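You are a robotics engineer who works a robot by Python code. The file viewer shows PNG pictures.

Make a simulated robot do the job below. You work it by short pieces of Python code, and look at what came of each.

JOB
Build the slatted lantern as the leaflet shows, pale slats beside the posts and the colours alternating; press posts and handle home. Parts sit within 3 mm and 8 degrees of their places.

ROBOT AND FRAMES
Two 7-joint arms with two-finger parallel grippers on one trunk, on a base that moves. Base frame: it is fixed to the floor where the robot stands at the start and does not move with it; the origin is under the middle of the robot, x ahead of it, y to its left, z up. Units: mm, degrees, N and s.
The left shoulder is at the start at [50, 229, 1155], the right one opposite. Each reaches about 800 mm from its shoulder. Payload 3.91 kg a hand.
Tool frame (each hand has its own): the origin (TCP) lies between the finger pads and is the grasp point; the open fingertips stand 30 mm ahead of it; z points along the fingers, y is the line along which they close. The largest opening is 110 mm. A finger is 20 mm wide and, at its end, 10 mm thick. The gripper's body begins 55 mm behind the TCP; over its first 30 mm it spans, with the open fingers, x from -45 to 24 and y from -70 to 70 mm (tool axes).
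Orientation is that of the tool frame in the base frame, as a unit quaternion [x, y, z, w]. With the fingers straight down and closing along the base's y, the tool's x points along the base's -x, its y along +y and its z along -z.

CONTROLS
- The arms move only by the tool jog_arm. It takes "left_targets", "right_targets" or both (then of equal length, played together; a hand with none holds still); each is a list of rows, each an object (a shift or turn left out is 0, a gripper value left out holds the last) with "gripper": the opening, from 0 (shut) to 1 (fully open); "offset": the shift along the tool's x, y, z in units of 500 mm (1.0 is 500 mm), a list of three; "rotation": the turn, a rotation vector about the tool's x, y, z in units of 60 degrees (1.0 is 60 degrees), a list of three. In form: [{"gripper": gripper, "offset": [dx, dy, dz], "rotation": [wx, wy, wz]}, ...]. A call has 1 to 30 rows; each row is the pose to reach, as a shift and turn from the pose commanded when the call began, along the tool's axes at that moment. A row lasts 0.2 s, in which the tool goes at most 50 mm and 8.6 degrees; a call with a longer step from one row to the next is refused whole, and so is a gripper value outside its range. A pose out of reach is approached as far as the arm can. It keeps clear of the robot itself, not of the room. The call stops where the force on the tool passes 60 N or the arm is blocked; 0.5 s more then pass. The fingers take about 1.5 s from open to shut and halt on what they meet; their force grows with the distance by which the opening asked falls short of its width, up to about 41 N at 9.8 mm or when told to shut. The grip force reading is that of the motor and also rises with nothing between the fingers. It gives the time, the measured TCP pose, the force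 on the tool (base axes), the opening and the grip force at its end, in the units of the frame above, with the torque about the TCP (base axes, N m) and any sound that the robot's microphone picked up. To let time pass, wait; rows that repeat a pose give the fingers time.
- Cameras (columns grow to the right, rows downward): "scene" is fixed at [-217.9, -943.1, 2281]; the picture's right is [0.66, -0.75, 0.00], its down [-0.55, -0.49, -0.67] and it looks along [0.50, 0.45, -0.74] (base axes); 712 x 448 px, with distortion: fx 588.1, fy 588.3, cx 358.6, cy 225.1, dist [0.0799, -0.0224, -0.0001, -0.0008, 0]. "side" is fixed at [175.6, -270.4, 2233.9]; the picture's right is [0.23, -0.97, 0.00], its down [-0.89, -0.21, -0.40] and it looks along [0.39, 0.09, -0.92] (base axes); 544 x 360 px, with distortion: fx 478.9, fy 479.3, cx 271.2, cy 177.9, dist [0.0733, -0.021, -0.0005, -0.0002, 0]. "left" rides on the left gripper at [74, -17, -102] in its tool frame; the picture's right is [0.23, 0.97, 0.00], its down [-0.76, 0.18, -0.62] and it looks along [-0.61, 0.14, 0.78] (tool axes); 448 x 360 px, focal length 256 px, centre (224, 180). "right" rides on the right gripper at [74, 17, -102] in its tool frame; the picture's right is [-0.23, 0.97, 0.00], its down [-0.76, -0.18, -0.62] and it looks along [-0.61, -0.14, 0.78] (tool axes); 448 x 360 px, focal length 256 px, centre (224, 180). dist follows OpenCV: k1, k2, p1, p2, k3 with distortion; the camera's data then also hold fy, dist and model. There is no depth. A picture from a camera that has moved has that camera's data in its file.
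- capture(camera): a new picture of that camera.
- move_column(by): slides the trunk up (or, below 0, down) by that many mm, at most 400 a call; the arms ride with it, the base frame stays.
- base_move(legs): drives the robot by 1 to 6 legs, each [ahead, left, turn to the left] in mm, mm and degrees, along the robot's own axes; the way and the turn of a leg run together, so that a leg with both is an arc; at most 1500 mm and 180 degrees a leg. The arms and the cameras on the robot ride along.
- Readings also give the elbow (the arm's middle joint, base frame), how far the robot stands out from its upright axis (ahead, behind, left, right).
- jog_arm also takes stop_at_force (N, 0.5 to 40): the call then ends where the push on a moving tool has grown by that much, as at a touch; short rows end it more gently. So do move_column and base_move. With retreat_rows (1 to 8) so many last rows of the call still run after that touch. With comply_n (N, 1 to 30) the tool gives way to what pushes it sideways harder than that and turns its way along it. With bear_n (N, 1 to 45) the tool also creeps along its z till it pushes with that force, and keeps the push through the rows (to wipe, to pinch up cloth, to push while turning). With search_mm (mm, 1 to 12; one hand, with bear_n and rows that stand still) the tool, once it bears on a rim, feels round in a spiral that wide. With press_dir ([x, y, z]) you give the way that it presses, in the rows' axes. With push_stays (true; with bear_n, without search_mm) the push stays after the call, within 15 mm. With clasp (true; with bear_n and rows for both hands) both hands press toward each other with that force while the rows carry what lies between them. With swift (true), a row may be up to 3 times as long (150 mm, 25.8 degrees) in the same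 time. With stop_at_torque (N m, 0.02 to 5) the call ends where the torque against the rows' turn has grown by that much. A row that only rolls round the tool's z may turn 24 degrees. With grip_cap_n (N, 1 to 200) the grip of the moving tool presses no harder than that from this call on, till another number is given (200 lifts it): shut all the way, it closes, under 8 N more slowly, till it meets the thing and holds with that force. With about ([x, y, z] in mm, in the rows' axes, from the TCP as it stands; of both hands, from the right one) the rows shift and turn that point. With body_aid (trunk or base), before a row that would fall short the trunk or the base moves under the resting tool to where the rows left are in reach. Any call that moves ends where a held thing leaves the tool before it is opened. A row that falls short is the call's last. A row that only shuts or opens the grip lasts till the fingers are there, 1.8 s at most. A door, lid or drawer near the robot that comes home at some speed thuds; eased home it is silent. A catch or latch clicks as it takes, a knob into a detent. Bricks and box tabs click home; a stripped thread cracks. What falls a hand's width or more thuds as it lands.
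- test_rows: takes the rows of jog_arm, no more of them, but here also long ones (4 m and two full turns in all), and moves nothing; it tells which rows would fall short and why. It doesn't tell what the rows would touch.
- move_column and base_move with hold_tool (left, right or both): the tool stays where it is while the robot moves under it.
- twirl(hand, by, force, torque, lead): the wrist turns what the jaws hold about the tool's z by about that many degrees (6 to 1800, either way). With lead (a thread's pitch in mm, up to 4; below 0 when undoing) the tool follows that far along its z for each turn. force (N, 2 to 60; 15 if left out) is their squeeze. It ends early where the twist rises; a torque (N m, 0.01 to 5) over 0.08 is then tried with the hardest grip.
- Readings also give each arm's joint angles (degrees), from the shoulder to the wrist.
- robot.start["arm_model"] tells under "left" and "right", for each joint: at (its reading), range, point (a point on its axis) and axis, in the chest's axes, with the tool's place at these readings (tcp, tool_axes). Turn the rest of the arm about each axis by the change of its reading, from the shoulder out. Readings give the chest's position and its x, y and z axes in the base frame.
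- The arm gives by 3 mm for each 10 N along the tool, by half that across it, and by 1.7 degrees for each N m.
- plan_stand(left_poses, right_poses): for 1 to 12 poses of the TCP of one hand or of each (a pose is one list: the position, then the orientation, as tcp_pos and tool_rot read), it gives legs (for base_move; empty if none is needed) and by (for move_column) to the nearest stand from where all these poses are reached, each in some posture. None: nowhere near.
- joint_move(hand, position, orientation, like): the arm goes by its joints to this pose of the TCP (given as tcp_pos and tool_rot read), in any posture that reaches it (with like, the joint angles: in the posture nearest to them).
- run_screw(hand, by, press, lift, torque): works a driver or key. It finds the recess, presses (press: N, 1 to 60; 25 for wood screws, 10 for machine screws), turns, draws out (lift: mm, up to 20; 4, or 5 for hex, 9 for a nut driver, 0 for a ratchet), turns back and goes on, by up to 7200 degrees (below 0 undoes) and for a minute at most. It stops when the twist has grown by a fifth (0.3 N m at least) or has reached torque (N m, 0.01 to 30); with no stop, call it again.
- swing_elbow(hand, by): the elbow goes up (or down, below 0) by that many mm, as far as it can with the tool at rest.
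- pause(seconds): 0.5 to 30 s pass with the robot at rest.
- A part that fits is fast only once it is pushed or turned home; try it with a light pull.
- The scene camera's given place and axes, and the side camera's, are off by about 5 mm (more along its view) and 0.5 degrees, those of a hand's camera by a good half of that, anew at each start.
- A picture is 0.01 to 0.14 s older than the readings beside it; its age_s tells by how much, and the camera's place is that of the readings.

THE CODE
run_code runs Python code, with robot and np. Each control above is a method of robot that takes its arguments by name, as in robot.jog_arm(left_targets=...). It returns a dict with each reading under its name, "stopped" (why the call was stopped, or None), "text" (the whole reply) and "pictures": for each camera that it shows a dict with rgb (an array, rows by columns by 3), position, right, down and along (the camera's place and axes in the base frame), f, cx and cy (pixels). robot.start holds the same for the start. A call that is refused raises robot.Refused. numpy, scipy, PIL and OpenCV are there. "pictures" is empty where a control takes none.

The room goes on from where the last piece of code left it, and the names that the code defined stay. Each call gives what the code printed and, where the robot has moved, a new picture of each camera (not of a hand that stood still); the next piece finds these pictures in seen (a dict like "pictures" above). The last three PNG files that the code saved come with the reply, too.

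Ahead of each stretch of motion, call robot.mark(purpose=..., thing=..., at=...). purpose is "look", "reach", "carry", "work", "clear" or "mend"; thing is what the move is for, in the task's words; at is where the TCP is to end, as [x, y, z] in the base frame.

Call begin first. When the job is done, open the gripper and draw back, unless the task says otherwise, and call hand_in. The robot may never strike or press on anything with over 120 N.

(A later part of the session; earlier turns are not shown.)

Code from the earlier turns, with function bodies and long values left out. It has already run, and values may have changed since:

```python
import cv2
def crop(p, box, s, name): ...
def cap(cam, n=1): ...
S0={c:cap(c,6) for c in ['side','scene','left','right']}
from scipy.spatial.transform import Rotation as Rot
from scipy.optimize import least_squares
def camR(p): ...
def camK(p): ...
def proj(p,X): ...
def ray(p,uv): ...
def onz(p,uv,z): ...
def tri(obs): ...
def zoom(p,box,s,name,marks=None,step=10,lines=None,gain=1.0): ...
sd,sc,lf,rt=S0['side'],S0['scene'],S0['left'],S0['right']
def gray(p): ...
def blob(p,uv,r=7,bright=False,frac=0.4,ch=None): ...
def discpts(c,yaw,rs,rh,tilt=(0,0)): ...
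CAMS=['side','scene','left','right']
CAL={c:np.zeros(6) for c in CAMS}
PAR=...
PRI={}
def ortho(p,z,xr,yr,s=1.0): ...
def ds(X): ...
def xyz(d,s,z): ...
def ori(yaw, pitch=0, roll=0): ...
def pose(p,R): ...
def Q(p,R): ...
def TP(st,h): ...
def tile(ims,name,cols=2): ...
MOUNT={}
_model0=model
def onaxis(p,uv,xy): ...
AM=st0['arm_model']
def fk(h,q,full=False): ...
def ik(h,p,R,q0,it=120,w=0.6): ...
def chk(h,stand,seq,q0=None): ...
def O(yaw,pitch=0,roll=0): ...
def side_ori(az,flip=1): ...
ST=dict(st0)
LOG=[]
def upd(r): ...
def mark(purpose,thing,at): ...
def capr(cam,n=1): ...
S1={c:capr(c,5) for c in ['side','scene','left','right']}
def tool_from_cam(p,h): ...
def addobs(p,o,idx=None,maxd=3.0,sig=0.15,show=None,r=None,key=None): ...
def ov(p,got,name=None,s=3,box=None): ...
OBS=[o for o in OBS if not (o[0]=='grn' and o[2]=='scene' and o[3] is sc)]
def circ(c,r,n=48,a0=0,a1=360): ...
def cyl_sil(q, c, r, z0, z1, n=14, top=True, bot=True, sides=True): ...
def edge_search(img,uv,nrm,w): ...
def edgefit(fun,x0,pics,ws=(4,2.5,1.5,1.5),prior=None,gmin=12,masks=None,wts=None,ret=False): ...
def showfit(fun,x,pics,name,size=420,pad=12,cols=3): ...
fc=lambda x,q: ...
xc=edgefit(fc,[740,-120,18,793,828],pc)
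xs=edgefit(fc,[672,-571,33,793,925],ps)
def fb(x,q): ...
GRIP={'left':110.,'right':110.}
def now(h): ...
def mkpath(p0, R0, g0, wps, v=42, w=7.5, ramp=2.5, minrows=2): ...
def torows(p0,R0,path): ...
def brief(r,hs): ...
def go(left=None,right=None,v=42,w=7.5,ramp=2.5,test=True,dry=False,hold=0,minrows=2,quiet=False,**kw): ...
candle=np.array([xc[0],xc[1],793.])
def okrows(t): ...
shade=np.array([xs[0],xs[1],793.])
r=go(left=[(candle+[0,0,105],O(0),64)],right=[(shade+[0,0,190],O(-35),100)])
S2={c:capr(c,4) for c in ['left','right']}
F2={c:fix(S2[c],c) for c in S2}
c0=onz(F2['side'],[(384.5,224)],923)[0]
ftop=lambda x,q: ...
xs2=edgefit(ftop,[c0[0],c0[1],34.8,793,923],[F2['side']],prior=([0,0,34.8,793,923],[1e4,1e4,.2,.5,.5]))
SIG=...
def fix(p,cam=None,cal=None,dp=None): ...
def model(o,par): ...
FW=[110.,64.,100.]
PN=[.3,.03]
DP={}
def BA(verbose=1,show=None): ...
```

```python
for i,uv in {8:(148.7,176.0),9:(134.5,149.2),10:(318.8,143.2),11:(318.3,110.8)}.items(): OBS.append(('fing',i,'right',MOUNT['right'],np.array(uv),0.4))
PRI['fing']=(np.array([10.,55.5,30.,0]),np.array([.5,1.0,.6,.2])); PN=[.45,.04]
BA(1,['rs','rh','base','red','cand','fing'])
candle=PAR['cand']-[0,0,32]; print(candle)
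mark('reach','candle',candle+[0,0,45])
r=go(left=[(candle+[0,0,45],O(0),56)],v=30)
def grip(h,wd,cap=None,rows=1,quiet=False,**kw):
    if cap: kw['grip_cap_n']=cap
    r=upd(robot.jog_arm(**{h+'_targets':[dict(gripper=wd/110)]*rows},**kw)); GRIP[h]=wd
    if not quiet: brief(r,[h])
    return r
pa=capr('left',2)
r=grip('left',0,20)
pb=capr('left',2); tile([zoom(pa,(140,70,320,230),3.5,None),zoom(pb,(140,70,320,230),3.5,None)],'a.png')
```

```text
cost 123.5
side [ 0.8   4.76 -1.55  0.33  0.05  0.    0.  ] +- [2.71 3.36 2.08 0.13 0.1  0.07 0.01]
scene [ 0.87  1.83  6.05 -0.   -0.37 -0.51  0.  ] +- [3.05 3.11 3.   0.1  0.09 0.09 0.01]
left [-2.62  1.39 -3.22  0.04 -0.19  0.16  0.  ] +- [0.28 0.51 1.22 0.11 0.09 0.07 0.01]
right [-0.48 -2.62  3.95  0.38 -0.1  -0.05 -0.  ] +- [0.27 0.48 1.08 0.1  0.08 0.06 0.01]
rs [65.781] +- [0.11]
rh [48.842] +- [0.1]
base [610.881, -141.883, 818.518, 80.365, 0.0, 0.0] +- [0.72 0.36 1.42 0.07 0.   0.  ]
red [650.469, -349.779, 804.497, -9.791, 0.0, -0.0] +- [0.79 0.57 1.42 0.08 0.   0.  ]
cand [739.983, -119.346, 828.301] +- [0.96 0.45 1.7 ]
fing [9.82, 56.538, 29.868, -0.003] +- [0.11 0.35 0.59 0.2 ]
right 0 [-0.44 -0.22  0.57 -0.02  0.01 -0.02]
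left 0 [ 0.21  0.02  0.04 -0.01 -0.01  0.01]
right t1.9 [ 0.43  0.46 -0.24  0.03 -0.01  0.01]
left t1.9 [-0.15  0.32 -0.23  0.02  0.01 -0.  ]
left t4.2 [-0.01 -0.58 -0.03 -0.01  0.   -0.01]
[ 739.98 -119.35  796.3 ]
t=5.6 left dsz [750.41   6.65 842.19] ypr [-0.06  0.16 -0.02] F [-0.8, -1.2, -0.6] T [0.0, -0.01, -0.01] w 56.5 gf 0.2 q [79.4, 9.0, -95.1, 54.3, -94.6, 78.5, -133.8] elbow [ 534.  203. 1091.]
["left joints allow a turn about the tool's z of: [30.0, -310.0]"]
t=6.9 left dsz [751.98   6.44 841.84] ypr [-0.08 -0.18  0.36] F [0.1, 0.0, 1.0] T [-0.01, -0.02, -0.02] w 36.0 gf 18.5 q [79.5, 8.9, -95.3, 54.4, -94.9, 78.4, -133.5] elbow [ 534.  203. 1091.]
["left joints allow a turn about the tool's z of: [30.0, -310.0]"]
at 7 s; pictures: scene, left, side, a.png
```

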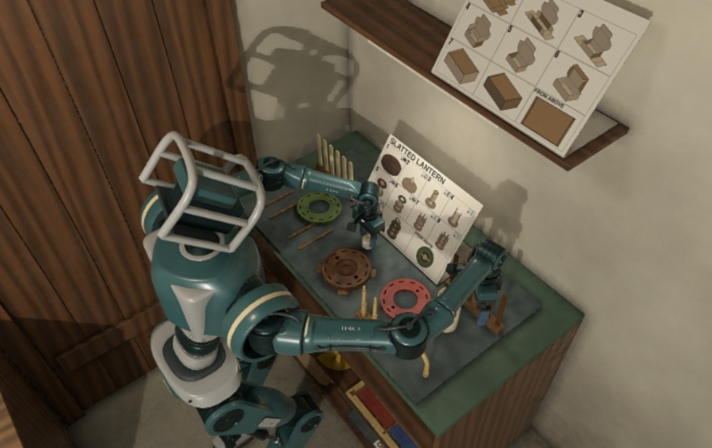

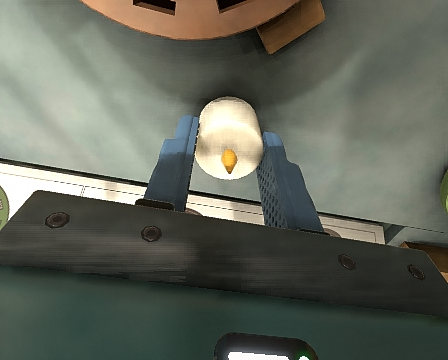

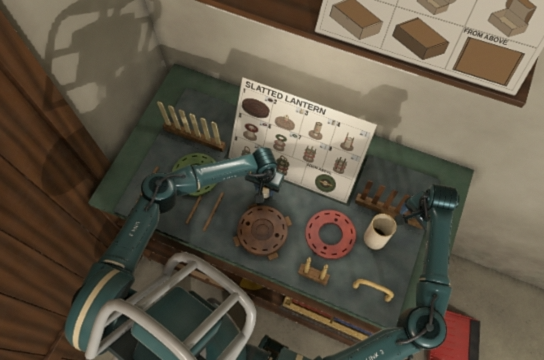

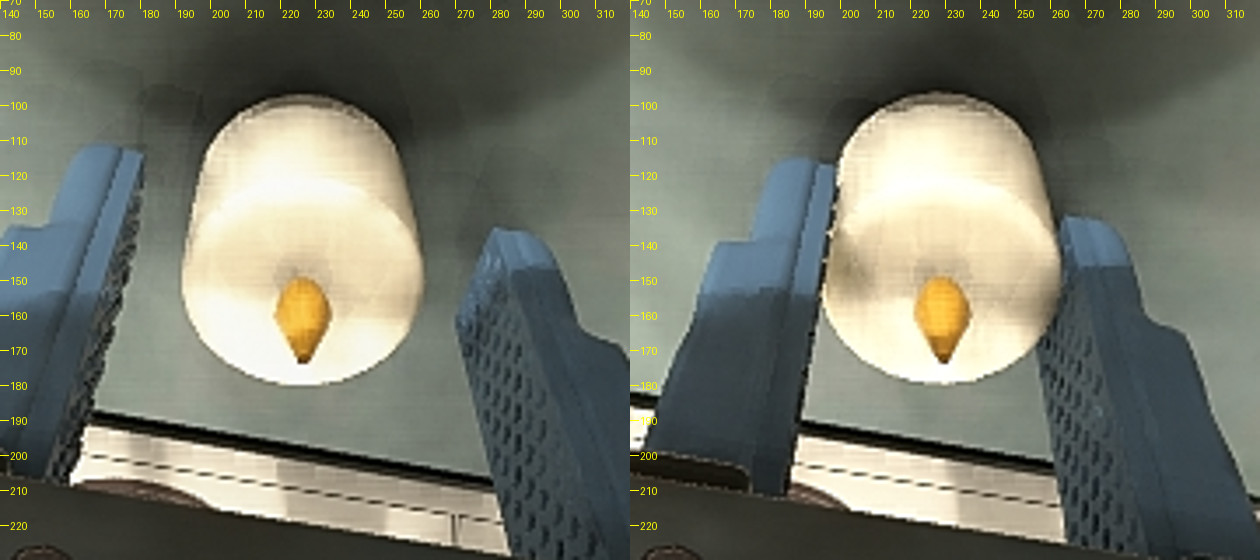

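```python
def shift_between(pa,pb,box,z):
    a=gray(pa)[box[1]:box[3],box[0]:box[2]]; b=gray(pb)[box[1]:box[3],box[0]:box[2]]
    W=np.eye(2,3,dtype=np.float32); cv2.findTransformECC(a,b,W,cv2.MOTION_TRANSLATION,(3,200,1e-6),None,3)
    c=np.array([(box[0]+box[2])/2,(box[1]+box[3])/2]); X=onz(fix(pa),c,z)
    print(box,'seen',W[:,2],'by readings',proj(fix(pb),X)[0]-c)
shift_between(pa,pb,(120,0,200,45),815); shift_between(pa,pb,(250,0,335,60),803); shift_between(pa,pb,(20,150,130,190),797); shift_between(pa,pb,(340,205,400,240),797)
xa=edgefit(lambda x,q:cyl_sil(q,x[:2],x[2],x[3],x[4],n=24),[*candle[:2],18.9,796,828],[fix(pa),fix(S2['left'])],ws=(6,4,2,1.5))
```

```text
(120, 0, 200, 45) seen [ 0.19 -1.38] by readings [-0.12 -4.16]
(250, 0, 335, 60) seen [ 0.55 -1.45] by readings [ 1.55 -4.01]
(20, 150, 130, 190) seen [-8.91 -2.14] by readings [-0.86 -1.44]
(340, 205, 400, 240) seen [-0.76 -1.82] by readings [ 0.68 -2.29]
fit [737.73, -119.01, 18.35, 803.55, 833.5] +- [0.32, 0.05, 0.1, 0.81, 0.69] n [31, 72] med 0.18
at 7 s; pictures: none, as the robot has not moved
```

```python
fcn=lambda x,q:cyl_sil(q,x[:2],x[2],x[3],x[4],n=24)
ims=[]
for p in (pa,pb):
    q=fix(p); Ls=[proj(q,L) for L in fcn([*candle[:2],18.9,796,828],q)+[circ(PAR['base'][:3],77.5,200)]]
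    ims.append(zoom(p,(120,0,330,200),3,None,lines=Ls)); print(p['position'],p['right'],p['along'],p['age_s'])
tile(ims,'a.png')
for i in range(3):
    r=robot.capture(camera='left'); print({k:v for k,v in r.items() if k!='pictures'}, r['pictures']['left']['position'])
for L in LOG[-3:]: print(L['left_tcp_pos'],L['left_tool_rot'],L['chest position'],L['chest axes'],L['robot x, y, heading'], fk('left',L['left_joint angles'])[0]@np.array(L['chest axes'])+L['chest position'])
```

```text
[ 665.8 -123.5  944. ] [-0.06  1.    0.  ] [ 0.62  0.04 -0.78] 0.024
[ 666.6 -124.5  943.1] [-0.06  1.    0.01] [ 0.63  0.04 -0.78] 0.036
{'stopped': None, 'text': 'taken', 'taken': ''} [ 666.6 -124.5  943.1]
{'stopped': None, 'text': 'taken', 'taken': ''} [ 666.6 -124.5  943.1]
{'stopped': None, 'text': 'taken', 'taken': ''} [ 666.6 -124.5  943.1]
[740.9, -123.2, 896.6] [0.084, 0.996, 0.002, -0.001] [169.2, -81.8, 1150.4] [[0.9857, -0.1687, 0.0001], [0.1687, 0.9857, 0.0], [-0.0001, 0.0, 1.0]] [172.5, -79.1, -9.5] [ 741.52 -123.46  897.74]
[741.6, -118.8, 840.2] [0.084, 0.996, 0.002, -0.001] [169.2, -81.8, 1150.4] [[0.9857, -0.1687, 0.0], [0.1687, 0.9857, 0.0], [0.0, 0.0, 1.0]] [172.6, -79.1, -9.5] [ 741.89 -119.48  840.06]
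[742.0, -119.1, 840.4] [0.084, 0.996, 0.003, 0.002] [169.3, -81.8, 1150.4] [[0.9857, -0.1687, 0.0], [0.1687, 0.9857, 0.0], [0.0, 0.0, 1.0]] [172.6, -79.1, -9.5] [ 742.47 -119.86  840.2 ]
at 7 s; pictures: a.png
```

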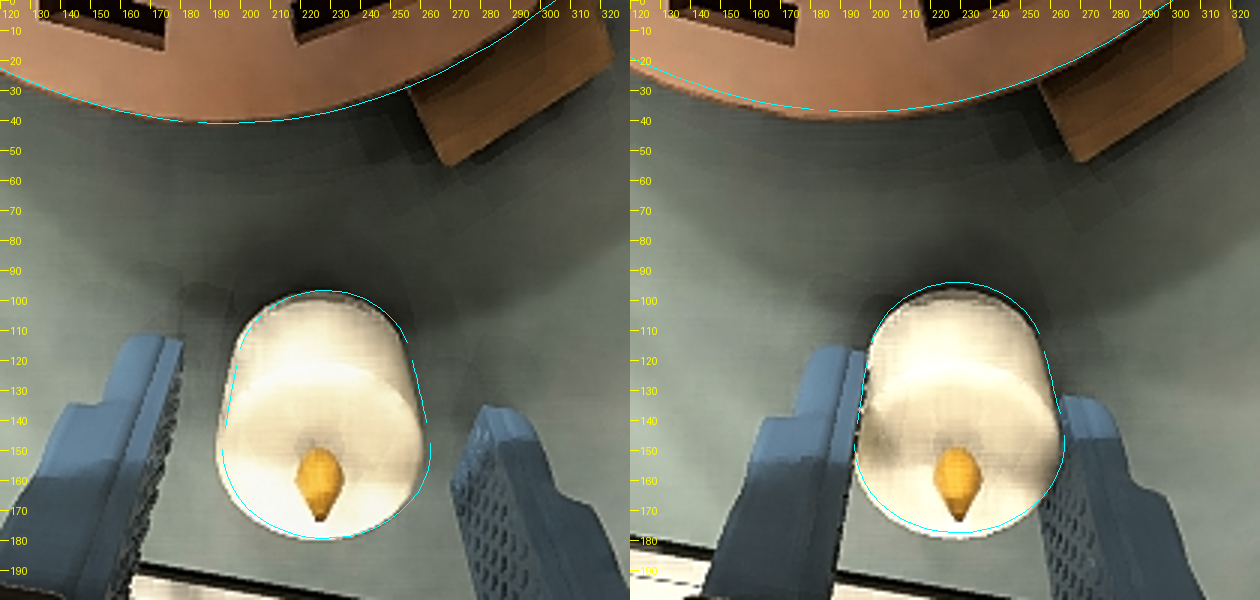

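```python
def now(h):
    p=robot.capture(camera=h)['pictures'][h]; t,R=tool_from_cam(p,h)
    t2,R2=TP(ST,h); return (t+t2)/2, Rot.concatenate([R,R,R2]).mean()
B=PAR['base'][:3].copy()
p,R=now('left')
mark('carry','candle',[B[0],B[1],853])
r=go(left=[(p+[0,0,45],None,None,35),([B[0],B[1],887],O(0),None,15),([B[0],B[1],868],O(0))],v=35)
pc_=capr('left',4); q=fix(pc_)
zoom(pc_,(0,0,448,250),3,'a.png',marks=proj(q,model('base',PAR)),step=20)
print(ST['left_tcp_pos'],ST['left_tool_rot'],B)
```

```text
t=9.6 left dsz [624.38 -37.52 866.65] ypr [-0.08 -0.02 -0.1 ] F [0.3, 0.6, -0.5] T [0.01, 0.04, -0.02] w 36.0 gf 18.6 q [81.7, 16.3, -96.6, 90.5, -98.1, 81.2, -104.7] elbow [ 531.  245. 1103.]
["left joints allow a turn about the tool's z of: [60.0, -280.0]"]
[609.6, -141.8, 865.4] [0.084, 0.996, -0.001, 0.0] [ 610.88 -141.88  818.52]
at 10 s; pictures: scene, left, side, a.png
```

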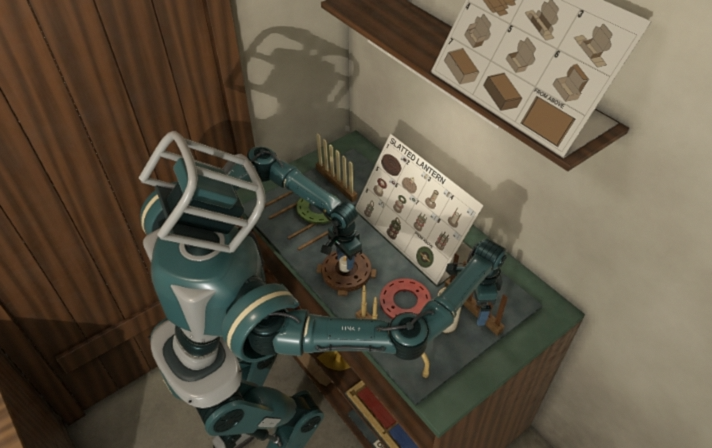

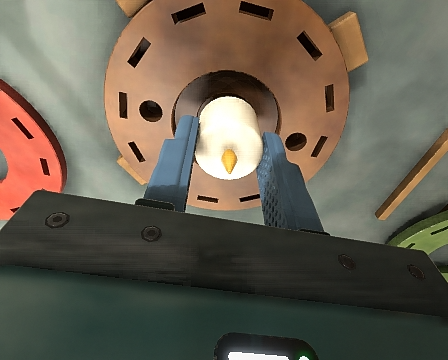

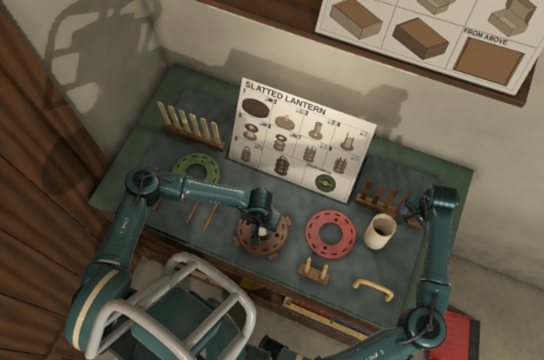

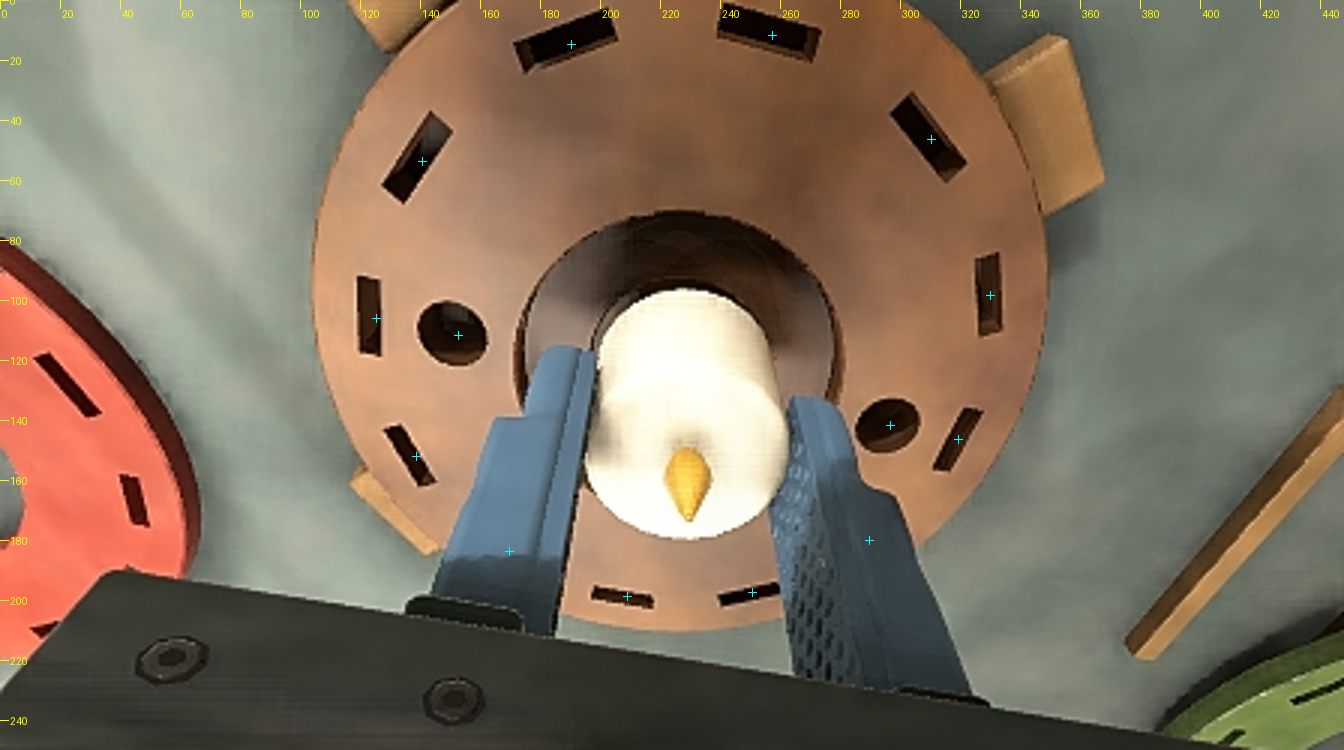

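```python
def handmask(h,wd,extra=(),dil=3):
    m=np.zeros((360,448),np.uint8); q=fix(MOUNT[h],h)
    poly={'left':[(0,226),(36,187),(448,247),(448,360),(0,360)],'right':[(0,268),(448,205),(448,360),(0,360)]}[h]
    cv2.fillPoly(m,[np.array(poly,np.int32)],1)
    for sg in(-1,1):
        for (t,z0,z1,xw) in ((11.5,30.3,0,10.3),(19,8,-56,11.5)):
            P=np.array([[x,sg*(wd/2+y),z] for x in(-xw,xw) for y in(0,t) for z in(z0,z1)])
            cv2.fillConvexPoly(m,cv2.convexHull(np.round(proj(q,P)-.5).astype(np.int32)),1)
    for uv in extra: cv2.fillConvexPoly(m,cv2.convexHull(np.round(np.clip(uv,-3000,3000)-.5).astype(np.int32)),1)
    m=cv2.dilate(m,np.ones((2*dil+1,2*dil+1),np.uint8))
    f=lambda uv: m[np.clip(uv[:,1].astype(int),0,359),np.clip(uv[:,0].astype(int),0,447)]==0
    f.m=m; return f
def seg(a,b,n,e=.15): t=np.linspace(e,1-e,n)[:,None]; return np.array(a)*(1-t)+np.array(b)*t
def disc_lines(rs,sl,sw,rh,hr,ro,ri,slots=range(12)):
    L=[]
    for k in slots:
        a=np.radians(30*k); er=np.array([np.cos(a),np.sin(a),0]); et=np.array([-er[1],er[0],0]); c=rs*er
        for sg in(-1,1):
            L.append(seg(c+sg*sw/2*er-sl/2*et,c+sg*sw/2*er+sl/2*et,5)); L.append(seg(c+sg*sl/2*et-sw/2*er,c+sg*sl/2*et+sw/2*er,2,.35))
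    if hr:
        for sg in(1,-1): L.append(circ([sg*rh,0,0],hr,16))
    if ro: L.append(circ([0,0,0],ro,72))
    if ri: L.append(circ([0,0,0],ri,36))
    return L
def RT6(x): return np.array(x[:3]), Rot.from_rotvec(np.radians([x[4],x[5],0]))*Rot.from_euler('z',x[3],degrees=True)
def place(L,x):
    t,R=RT6(x); M=R.as_matrix(); return [l@M.T+t for l in L]
def showl(p,Ls,name,box=(0,0,448,250),s=3,mask=None):
    out=[]
    for L in Ls:
        u=proj(p,L); ok=np.ones(len(u),bool) if mask is None else mask(u)
        out+=[u[i:i+2] for i in range(len(u)-1) if ok[i] and ok[i+1]]
    return zoom(p,box,s,name,lines=out,step=20)
q=fix(pc_); tp,tR=now('left')
mk=handmask('left',36,[np.array([(192,150),(200,100),(228,92),(256,100),(266,150),(228,183)])])
fbase=lambda x,q: place(disc_lines(66,x[6],x[7],x[8],x[9],x[10],0),x)
xb=edgefit(fbase,[*B,80.36,0,0,18,5,49,7,77.5],[q],masks=[mk],ws=(4,2.5,1.5,1.5))
fcan=lambda x,q: cyl_sil(q,x[:2],x[2],x[3],x[4],n=30,sides=False)+[circ([x[0],x[1],x[4]],x[2],12,150,210)]
mk2=handmask('left',36,dil=0)
xk=edgefit(fcan,[tp[0],tp[1],18.9,tp[2]-46,tp[2]-14],[q],masks=[mk2],ws=(4,2.5,1.5,1.5),gmin=6,prior=([0,0,19,0,0],[1e4,1e4,.02,1e4,1e4]))
print('tcp',tp,'base',xb[:3],'candle-base',xk[:2]-xb[:2])
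showl(q,fbase(xb,q)+fcan(xk,q),'a.png',box=(90,0,370,220),s=4.5)
```

```text
fit [610.75, -142.79, 819.11, 80.23, 0.11, 0.12, 17.03, 4.82, 49.02, 7.2, 77.28] +- [0.03, 0.03, 0.07, 0.03, 0.07, 0.08, 0.08, 0.04, 0.07, 0.05, 0.07] n [195] med 0.11
fit [608.88, -141.66, 19.0, 819.11, 852.59] +- [0.47, 0.07, 0.02, 1.33, 0.58] n [53] med 0.14
tcp [ 609.26 -141.65  866.65] base [ 610.75 -142.79  819.11] candle-base [-1.88  1.13]
at 10 s; pictures: a.png
```

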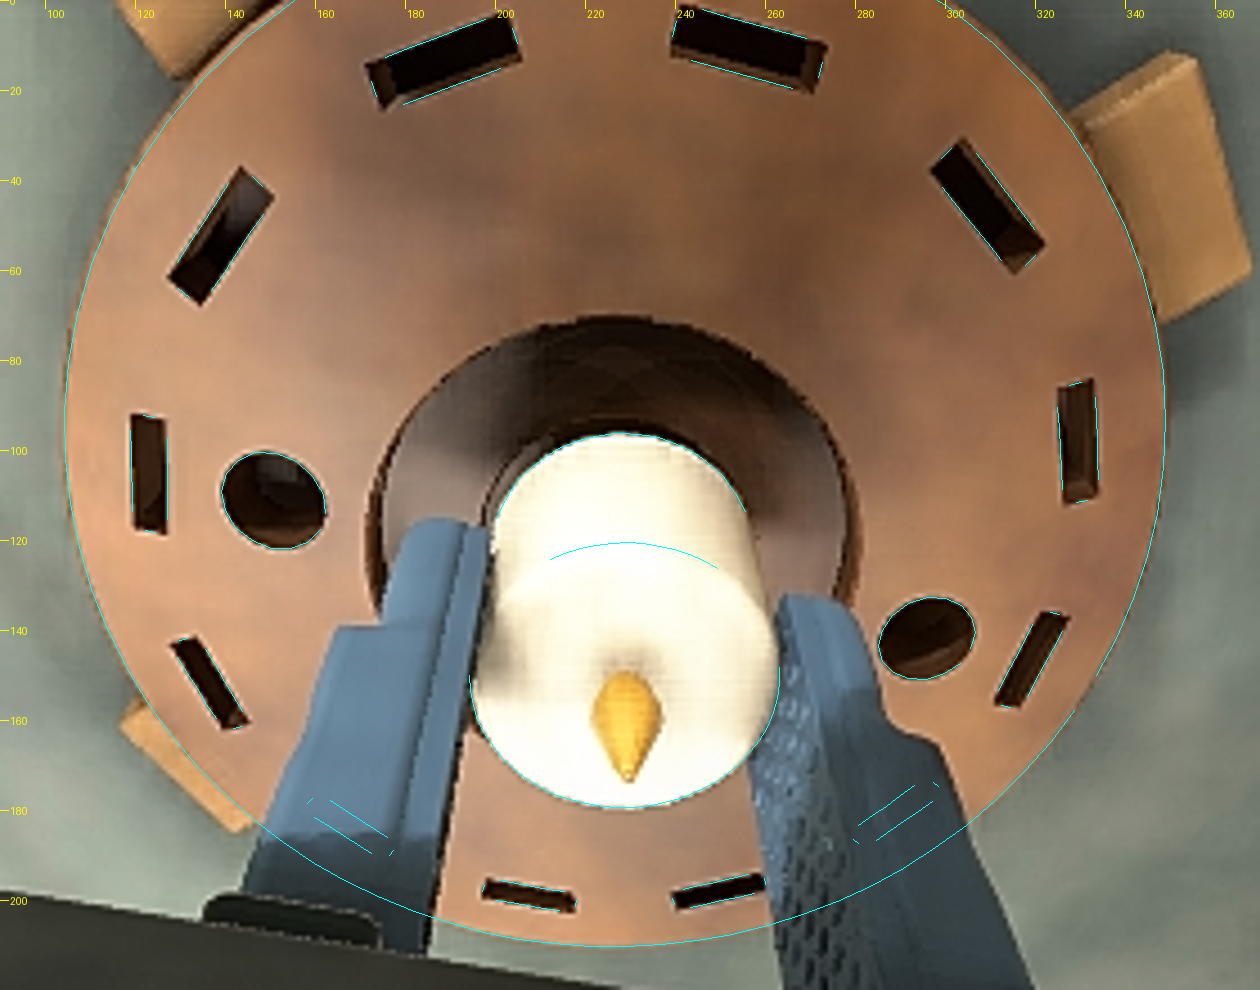

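```python
def add_disc_obs(p,o,x,mask,sig=0.15,rs=66,rh=49):
    q=fix(p); t,R=RT6(x); P=R.apply(discpts([0,0,0],0,rs,rh))+t; uv=proj(q,P); n=0
    for i,u in enumerate(uv):
        if 4<u[0]<444 and 4<u[1]<356 and mask(u[None])[0]: OBS.append((o,i,p['cam'],p,u,sig)); n+=1
    return n
print(add_disc_obs(pc_,'base',xb,mk,0.3))
def rel(h,steps,**kw):
    # steps: list of (shift in base axes from the present pose, turn (Rot, base axes) or None, grip, blend)
    p,R=now(h); w=[]
    for s in steps:
        s=list(s)+[None]*(4-len(s)); w.append((p+np.array(s[0],float),None if s[1] is None else s[1]*R,s[2],s[3]))
    return go(**{h:w},**kw)
r=rel('left',[([1.7,-1.1,-5],),([1.7,-1.1,-19],)],v=4,ramp=1,stop_at_force=3)
pd_=capr('left',3); q=fix(pd_); tp,tR=now('left')
xb2=edgefit(lambda x,q: place(disc_lines(66,17,4.8,49,7.2,77.3,0),x),xb[:6],[q],masks=[mk])
xk2=edgefit(fcan,[tp[0],tp[1],19,tp[2]-47,tp[2]-14],[q],masks=[mk2],gmin=6,prior=([0,0,19,0,0],[1e4,1e4,.02,1e4,1e4]))
print('tcp',tp,'base',xb2[:3],'candle-base',xk2[:2]-xb2[:2], 'top',xk2[4]-xb2[2])
zoom(pd_,(90,0,370,220),4,'a.png')
```

```text
12
t=11.5 left dsz [627.09 -37.81 850.93] ypr [-0.03  0.   -0.09] F [0.4, 0.8, 0.7] T [0.0, 0.0, -0.01] w 36.0 gf 18.5 q [80.3, 15.6, -97.5, 88.7, -99.3, 79.7, -105.4] elbow [ 530.  241. 1097.]
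STOPPED stopped in row 6 (left hand): the force on the tool changed by as much as was asked; the commanded pose now lies on the row's line, as far along as the tool got
["left joints allow a turn about the tool's z of: [60.0, -300.0]", "stopped in row 6 (left hand): the force on the tool changed by as much as was asked; the commanded pose now lies on the row's line, as far along as the tool got"]
fit [611.44, -142.83, 818.77, 80.32, 0.1, 0.14] +- [0.03, 0.03, 0.05, 0.03, 0.06, 0.09] n [168] med 0.12
fit [610.46, -142.98, 19.0, 809.98, 837.79] +- [0.38, 0.09, 0.02, 1.05, 0.51] n [51] med 0.15
tcp [ 611.88 -142.4   850.93] base [ 611.44 -142.83  818.77] candle-base [-0.98 -0.15] top 19.01163500017458
at 12 s; pictures: scene, left, side, a.png
```

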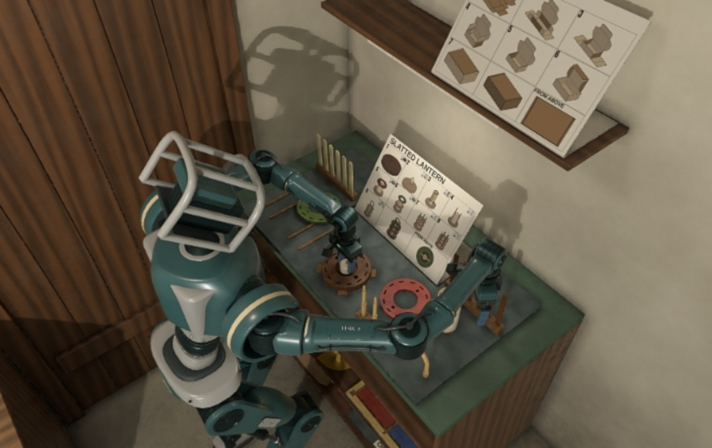

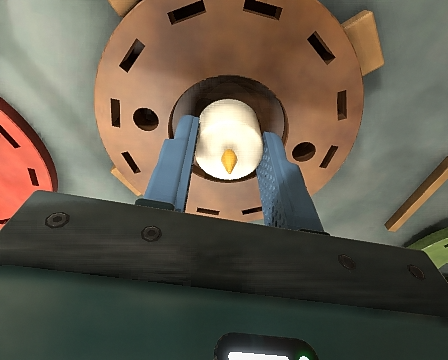

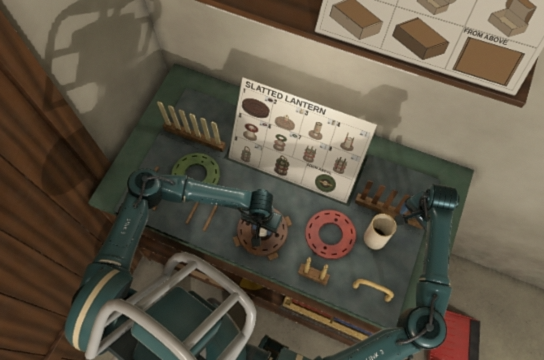

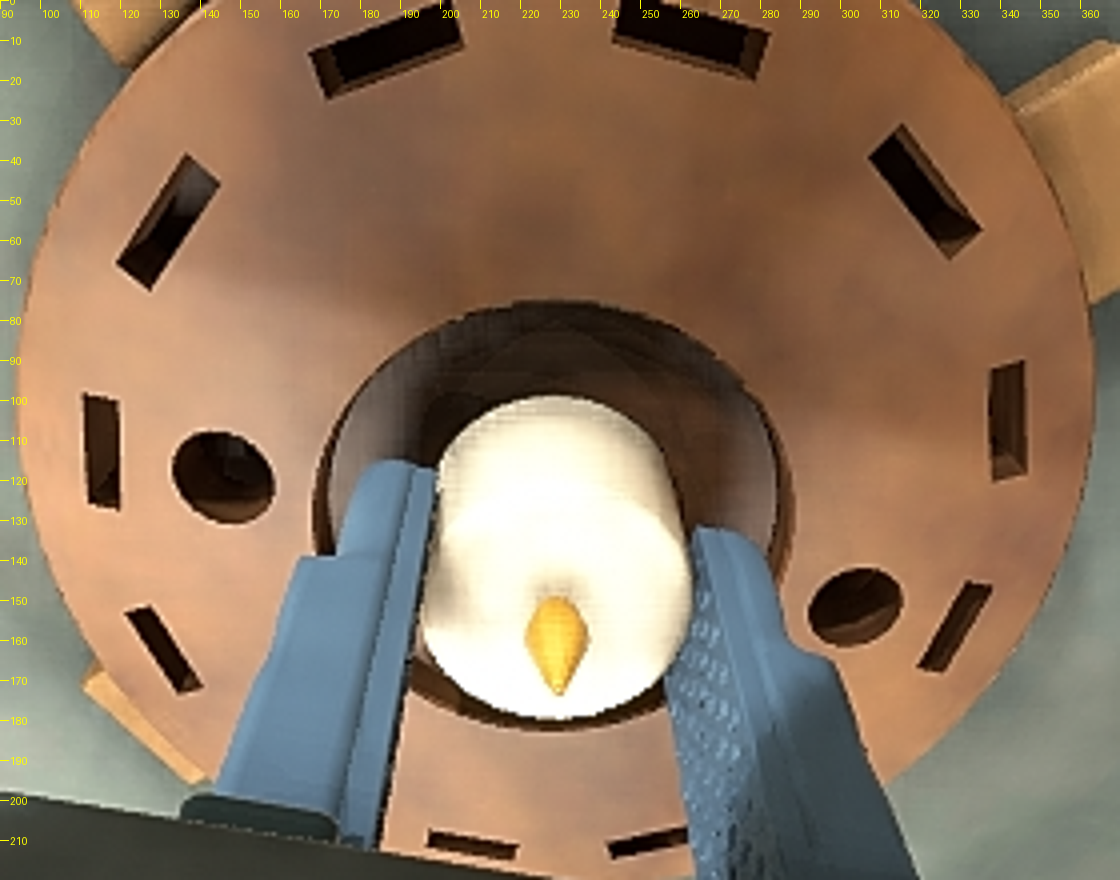

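```python
def to_chest(p,R):
    A=np.array(ST['chest axes']); return A@(np.array(p)-ST['chest position']), A@R.as_matrix()
def from_chest(x): return np.array(x)@np.array(ST['chest axes'])+ST['chest position']
def manifold(h,p,R,tries=25,seed=0):
    rng=np.random.default_rng(seed); rg=np.array(AM[h]['range']); pc,Rc=to_chest(p,R); out=[]
    for k in range(tries):
        q0=rg[:,0]+(rg[:,1]-rg[:,0])*(.1+.8*rng.random(7)); q0[:3]=[rng.uniform(-20,100),rng.uniform(0,70),rng.uniform(-110,10)]
        q,e,a,mg,el=ik(h,pc,Rc,q0,it=45,w=0)
        if e<.5 and a<.3 and mg>2: out.append((q,mg,ds(from_chest(el))))
    return sorted(out,key=lambda o:o[2][2])
Bd=ds(B); print(Bd, ds(ST['chest position']))
for az in (-20,-35,-50,-65,-80):
    for z in (884,):
        d=np.array([np.cos(np.radians(az)),np.sin(np.radians(az))]); p=xyz(Bd[0]-91*d[0],Bd[1]-91*d[1],z)
        print('az',az,z)
        for q,mg,el in manifold('left',p,side_ori(az,-1),tries=22)[::2]: print('   ',q.round(0),round(mg),el.round(0))
```

```text
[626.02 -37.47 818.52] [ 180.52  -52.28 1150.4 ]
az -20 884
    [-19.  20. -41. 124. 107.  26. -17.] 20 [149. 270. 866.]
    [-13.  25. -47. 124. -73. -33. 168.] 4 [177. 295. 868.]
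    [-32.   1. -26. 124. -28.  -5. 105.] 20 [ 84. 172. 877.]
    [ -3.  32. -59. 124. 108.  44.  -7.] 20 [227. 327. 879.]
    [-33.  -2. -24. 124.  12.  -5.  64.] 20 [ 78. 156. 881.]
    [-36. -11. -19. 124.  63. -11.   8.] 12 [ 66. 112. 895.]
    [  51.   34. -116.  124.  -57.  -86. -165.] 7 [432. 336. 975.]
az -35 884
    [ -23.   18.  -22.  125. -129.    9. -135.] 19 [131. 265. 870.]
    [-22.  20. -24. 125.  40.  -7.  58.] 19 [137. 277. 872.]
    [-21.  22. -26. 125.  26.  -6.  74.] 19 [143. 286. 873.]
    [-20.  24. -27. 125.   5.  -5.  96.] 19 [149. 295. 875.]
    [-19.  26. -29. 125. -12.  -6. 114.] 19 [154. 303. 877.]
    [-17.  29. -32. 125. -42.  -7. 145.] 19 [166. 318. 881.]
    [-12.  36. -39. 125. 116.  14.  -8.] 19 [194. 347. 893.]
    [  78.   33. -144.  125.  -58.  -83. -143.] 3 [ 489.  334. 1078.]
az -50 884
    [ -19.    9.   -5.  119.  -94.   42. -166.] 6 [150. 222. 854.]
    [ -5.  43. -35. 119. -34.   6. 154.] 18 [225. 380. 915.]
    [ -4.  44. -37. 119. -16.   5. 137.] 25 [231. 385. 920.]
    [ -3.  45. -38. 119.  -7.   5. 129.] 25 [233. 387. 922.]
    [ -2.  46. -40. 119.   9.   5. 113.] 25 [238. 391. 926.]
    [ -2.  46. -40. 119.  12.   5. 111.] 25 [239. 392. 927.]
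    [ -0.  48. -42. 119.  28.   6.  95.] 25 [244. 396. 931.]
    [  7.  52. -52. 119.  64.  11.  62.] 25 [268. 411. 950.]
    [  11.   54.  -57.  119. -109.  -14. -123.] 25 [279. 417. 959.]
az -65 884
    [  -8.    4.    4.  109.  -90.   68. -167.] 5 [210. 201. 841.]
    [ -4.  33. -19. 109. 116. -39.   4.] 35 [234. 341. 887.]
    [ 18.  54. -54. 109.  -7.  22. 141.] 31 [301. 419. 969.]
    [ 19.  55. -56. 109.  -4.  22. 138.] 34 [305. 421. 973.]
    [ 22.  56. -60. 109.   2.  22. 133.] 35 [311. 424. 980.]
    [ 24.  57. -62. 109.   7.  22. 129.] 35 [315. 426. 985.]
    [ 33.  58. -74. 109.  22.  24. 116.] 35 [ 333.  431. 1004.]
    [  60.   58. -107.  109.   53.   33.   92.] 35 [ 382.  431. 1055.]
az -80 884
    [   6.    4.    7.   95.  -87.   87. -169.] 3 [282. 201. 845.]
    [ 10.  34. -24.  95. 125. -58.   1.] 39 [295. 343. 896.]
    [ 31.  51. -59.  95. -19.  43. 157.] 15 [346. 407. 976.]
    [ 36.  53. -67.  95. -12.  42. 151.] 21 [356. 412. 991.]
    [ 56.  55. -95.  95.  13.  43. 133.] 39 [ 392.  418. 1040.]
at 12 s; pictures: none, as the robot has not moved
```

```python
AZ=-68
dA=np.array([np.cos(np.radians(AZ)),np.sin(np.radians(AZ))])
def sidep(r,z): return xyz(Bd[0]-r*dA[0],Bd[1]-r*dA[1],z)
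Rside=side_ori(AZ,1)
for nm,p in (('wait',sidep(180,950)),('take',sidep(91,948)),('low',sidep(91,884))):
    print(nm)
    for q,mg,el in manifold('left',p,Rside,tries=30):
        if q[5]>0 and el[2]>950: print('   ',q.round(0),round(mg),el.round(0))
pc1,Rc1=to_chest(sidep(180,950),Rside)
q1=ik('left',pc1,Rc1,[75,50,-110,115,40,40,-80],w=0)[0]; q0=np.array(ST['left_joint angles']); print(q0,q1)
Ach=np.array(ST['chest axes'])
def Rq(h,q): return Rot.from_matrix(np.array(ST['chest axes']).T@fk(h,q)[1])
for t in np.linspace(0,1,6):
    q=q0+(q1-q0)*t; R=Rq('left',q); print(round(t,1),ds(from_chest(fk('left',q)[0])).round(0),'z',ds(R.as_matrix()[:,2]),'x',ds(R.as_matrix()[:,0]), np.degrees((R*Rq('left',q0).inv()).magnitude()).round(0))
```

```text
wait
    [-13.  51.  -5. 118. -45.  44.   3.] 26 [207. 415. 952.]
    [-12.  52.  -6. 118. -43.  43.   1.] 26 [210. 420. 959.]
    [ -8.  64. -18. 118. -23.  36. -15.] 26 [ 231.  452. 1007.]
    [ -5.  67. -23. 118. -16.  35. -21.] 26 [ 239.  459. 1022.]
    [  3.  72. -33. 118.  -5.  34. -30.] 26 [ 253.  468. 1044.]
    [  5.  73. -37. 118.  -2.  34. -33.] 26 [ 257.  470. 1051.]
    [  9.  74. -41. 118.   2.  34. -36.] 26 [ 261.  472. 1058.]
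    [ 13.  75. -46. 118.   5.  34. -39.] 26 [ 265.  473. 1064.]
    [ 23.  77. -58. 118.  11.  34. -45.] 26 [ 274.  475. 1077.]
    [ 29.  78. -64. 118.  14.  34. -47.] 26 [ 278.  476. 1082.]
    [ 46.  79. -84. 118.  21.  36. -53.] 26 [ 289.  477. 1098.]
    [ 50.  79. -88. 118.  23.  36. -55.] 26 [ 292.  477. 1101.]
    [  82.   77. -123.  118.   34.   39.  -64.] 24 [ 313.  475. 1127.]
take
    [ 17.  56. -43. 116. -32.  23.  -8.] 28 [299. 424. 976.]
    [ 23.  58. -50. 116. -19.  21. -18.] 28 [310. 433. 994.]
    [ 23.  59. -51. 116. -18.  21. -20.] 28 [312. 434. 996.]
    [ 24.  59. -53. 116. -16.  21. -21.] 28 [313. 435. 998.]
    [ 28.  60. -57. 116.  -9.  20. -27.] 28 [ 319.  438. 1007.]
    [ 32.  62. -62. 116.  -1.  20. -34.] 28 [ 325.  441. 1017.]
    [ 39.  63. -71. 116.  12.  20. -46.] 28 [ 336.  444. 1033.]
    [ 42.  63. -74. 116.  16.  21. -49.] 28 [ 339.  445. 1038.]
    [ 46.  64. -79. 116.  22.  21. -54.] 28 [ 345.  446. 1046.]
    [ 46.  64. -79. 116.  22.  21. -54.] 28 [ 345.  446. 1046.]
    [ 55.  64. -90. 116.  33.  23. -64.] 28 [ 357.  447. 1063.]
    [  65.   64. -101.  116.   43.   26.  -72.] 28 [ 369.  446. 1081.]
    [  78.   62. -117.  116.   55.   31.  -81.] 28 [ 388.  441. 1107.]
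low
    [ 15.  51. -47. 107. -22.  28. -25.] 37 [296. 410. 956.]
    [ 16.  52. -49. 107. -20.  27. -26.] 37 [299. 411. 959.]
    [ 17.  53. -51. 107. -17.  27. -29.] 37 [302. 414. 963.]
    [ 20.  54. -55. 107. -11.  26. -34.] 37 [310. 418. 972.]
    [ 24.  55. -60. 107.  -4.  26. -40.] 37 [317. 422. 981.]
    [ 29.  57. -67. 107.   6.  26. -48.] 37 [328. 426. 994.]
    [ 35.  58. -74. 107.  15.  27. -55.] 37 [ 339.  429. 1006.]
    [ 41.  59. -82. 107.  23.  28. -62.] 37 [ 350.  431. 1018.]
    [ 41.  59. -82. 107.  24.  28. -62.] 37 [ 351.  431. 1019.]
    [ 42.  59. -83. 107.  25.  28. -63.] 37 [ 352.  431. 1020.]
    [ 51.  59. -95. 107.  36.  30. -72.] 37 [ 368.  432. 1038.]
    [  70.   56. -119.  107.   55.   38.  -85.] 28 [ 405.  423. 1077.]
[  80.3   15.6  -97.5   88.7  -99.3   79.7 -105.4] [  80.28   77.4  -121.49  117.61   33.7    38.92  -63.83]
0.0 [627. -39. 850.] z [ 0. -0. -1.] x [-1.  0. -0.] 0.0
0.2 [558.   0. 842.] z [-0.38 -0.23 -0.9 ] x [-0.84 -0.33  0.44] 34.0
0.4 [511.  20. 870.] z [-0.56 -0.54 -0.63] x [-0.35 -0.53  0.77] 72.0
0.6 [503.  35. 912.] z [-0.44 -0.84 -0.31] x [ 0.31 -0.47  0.83] 112.0
0.8 [528.  69. 944.] z [-0.08 -0.99 -0.07] x [ 0.84 -0.1   0.54] 153.0
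1.0 [559. 129. 950.] z [ 0.37 -0.93  0.  ] x [ 0.93  0.37 -0.  ] 164.0
at 12 s; pictures: none, as the robot has not moved
```

```python
BA(1,['rs','rh','base','red','cand','fing'])
F2['side']=fix(S2['side']); F2['right']=fix(S2['right'])
xs2=edgefit(ftop,xs2,[F2['side'],F2['right']],prior=([0,0,35,796,925],[1e4,1e4,.3,1,2])); shade=np.array([xs2[0],xs2[1],796.]); print(ds(shade))
p,R=now('left')
pw=sidep(150,950); pc1,Rc1=to_chest(pw,Rside); q1=ik('left',pc1,Rc1,[75,70,-115,115,40,35,-70],w=0)[0]
def jw(t,dz): q=q0+(q1-q0)*t; return from_chest(fk('left',q)[0])+[0,0,dz],Rq('left',q)
a,Ra=jw(.3,70); b,Rb=jw(.55,45); c,Rc=jw(.8,15)
wl=[(p+[0,0,62],None,50,20),(a,Ra,40,30),(b,Rb,40,30),(c,Rc,36,30),(pw,Rside,36)]
print([ds(w[0]).round(0) for w in wl])
go(left=wl,right=[(shade+[0,0,182],O(-35),100)],dry=True,w=8.2)
```

```text
cost 127.5
side [ 0.48  4.43 -0.53  0.32  0.07  0.02  0.  ] +- [2.69 3.3  1.84 0.13 0.1  0.07 0.01]
scene [ 0.39  1.13  7.3  -0.02 -0.35 -0.5   0.  ] +- [3.02 3.04 2.71 0.09 0.09 0.09 0.01]
left [-2.37  1.29 -2.87  0.03 -0.26  0.11 -0.  ] +- [0.24 0.49 1.19 0.09 0.07 0.06 0.01]
right [-0.45 -2.67  4.12  0.37 -0.11 -0.02 -0.  ] +- [0.26 0.48 1.06 0.09 0.08 0.06 0.01]
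rs [65.736] +- [0.1]
rh [48.814] +- [0.09]
base [610.855, -142.165, 818.943, 80.306, -0.0, -0.0] +- [0.68 0.32 1.29 0.07 0.   0.  ]
red [650.333, -349.888, 804.866, -9.824, 0.0, -0.001] +- [0.75 0.48 1.32 0.08 0.   0.  ]
cand [739.936, -119.651, 828.568] +- [0.91 0.45 1.56]
fing [9.801, 56.453, 29.861, 0.005] +- [0.11 0.34 0.59 0.2 ]
right 0 [-0.4  -0.32  0.68 -0.02  0.01 -0.02]
left 0 [ 0.2  -0.14 -0.01 -0.02 -0.    0.  ]
right t1.9 [ 0.29  0.42 -0.09  0.03 -0.01  0.01]
left t1.9 [-0.29  0.22 -0.02  0.02  0.01 -0.03]
left t4.2 [ 0.01 -0.8  -0.03 -0.01  0.   -0.01]
left t9.6 [ 0.21  0.55 -0.4   0.   -0.    0.04]
fit [673.04, -488.65, 35.8, 792.26, 918.05] +- [0.25, 0.11, 0.12, 1.1, 0.77] n [90, 32] med 0.15
[ 745.43 -368.91  796.  ]
[array([627., -38., 913.]), array([524.,  -7., 929.]), array([501.,   4., 957.]), array([536.,  41., 967.]), array([570., 102., 950.])]
28 rows; left hand would fall short: row 25, 26, 27, 28 (row 25: joint 4 at its end (1 is at the shoulder); short by 5.0 mm and 123.0 degrees; another posture of the arm reaches the last pose; with body_aid the robot looks for a place from which the rows are in reach)
at 12 s; pictures: scene, side
```

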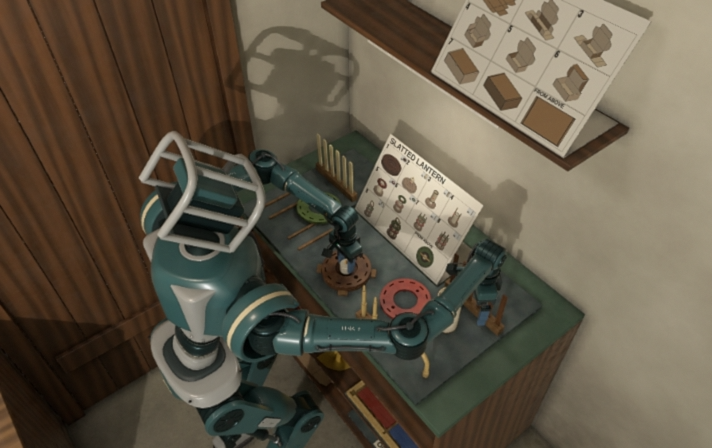

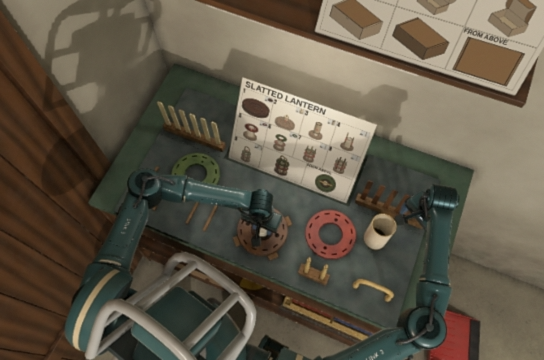

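```python
def torows(p0,R0,path):
    rows=[]; prev=np.zeros(3)
    for p,R,g in path:
        v=np.degrees((R0.inv()*R).as_rotvec()); n=np.linalg.norm(v)
        if n>90:
            v2=v*(n-360)/n
            if np.linalg.norm(v2-prev)<np.linalg.norm(v-prev): v=v2
        prev=v
        rows.append(dict(gripper=float(np.clip(g/110,0,1)),offset=[float(x) for x in R0.inv().apply(p-p0)/500],rotation=[float(x) for x in v/60]))
    return rows
rows=torows(p,R,mkpath(p,R,0,wl,w=8.2)); print([round(np.linalg.norm(r['rotation'])*60) for r in rows]); print(q1)
go(left=wl,right=[(shade+[0,0,182],O(-35),100)],dry=True,w=8.2)
```

```text
[0, 0, 2, 10, 18, 27, 35, 43, 51, 59, 67, 76, 84, 92, 100, 108, 116, 124, 133, 141, 149, 157, 165, 173, 181, 189, 194, 196]
[  76.13   72.82 -116.24  117.77   38.54   34.84  -67.75]
28 rows; every row is in reach
at 12 s; pictures: scene, side
```

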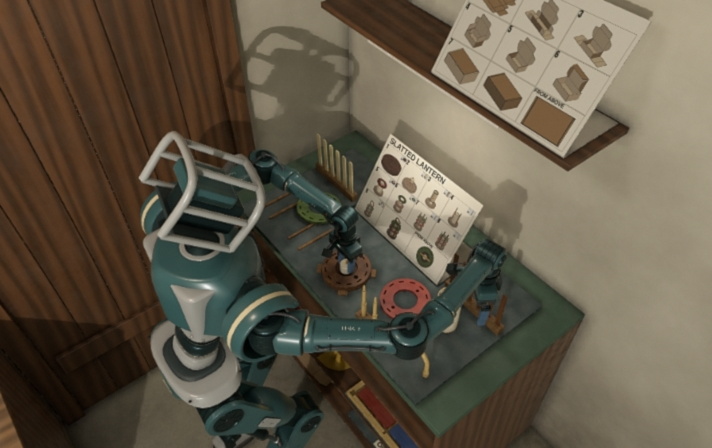

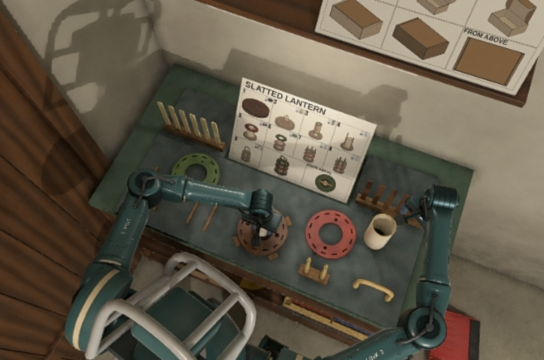

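```python
mark('clear','candle',pw)
grip('left',50,quiet=True)
r=go(left=wl,right=[(shade+[0,0,182],O(-35),100)],w=8.2)
S3={c:capr(c,4) for c in CAMS}; F3={c:fix(S3[c]) for c in CAMS}
mkR=handmask('right',100)
fsh=lambda x,q: cyl_sil(q,x[:2],x[2],x[3],x[4],n=40)
xs3=edgefit(fsh,[*shade[:2],35,796,925],[F3['right']],masks=[mkR],ws=(6,4,2,1.5),prior=([0,0,35,796,925],[1e4,1e4,.5,1,3]))
showl(F3['right'],fsh(xs3,F3['right']),'a.png')
print(now('right')[0])
```

```text
t=18.8 left dsz [570.26 102.03 949.97] ypr [-157.76   -0.28   90.34] F [0.3, 0.8, 0.7] T [-0.02, 0.01, 0.03] w 36.0 gf 0.0 q [32.9, 72.9, -67.0, 117.6, 13.8, 29.3, -46.9] elbow [ 296.  469. 1062.]
t=18.8 right dsz [ 744.63 -369.07  978.55] ypr [-34.96   0.16  -0.08] F [0.0, 0.1, 0.1] T [0.02, -0.02, -0.02] w 99.9 gf 0.0 q [88.3, 43.7, -83.5, 69.7, -92.9, 94.8, -119.2] elbow [ 464. -479. 1142.]
["left joints allow a turn about the tool's z of: [190.0, -240.0]", "right joints allow a turn about the tool's z of: [290.0, -50.0]"]
fit [670.46, -487.22, 34.82, 796.01, 922.52] +- [0.16, 0.26, 0.16, 0.98, 0.66] n [120] med 0.1
[ 672.22 -488.66  978.55]
at 19 s; pictures: scene, right, left, side, a.png
```

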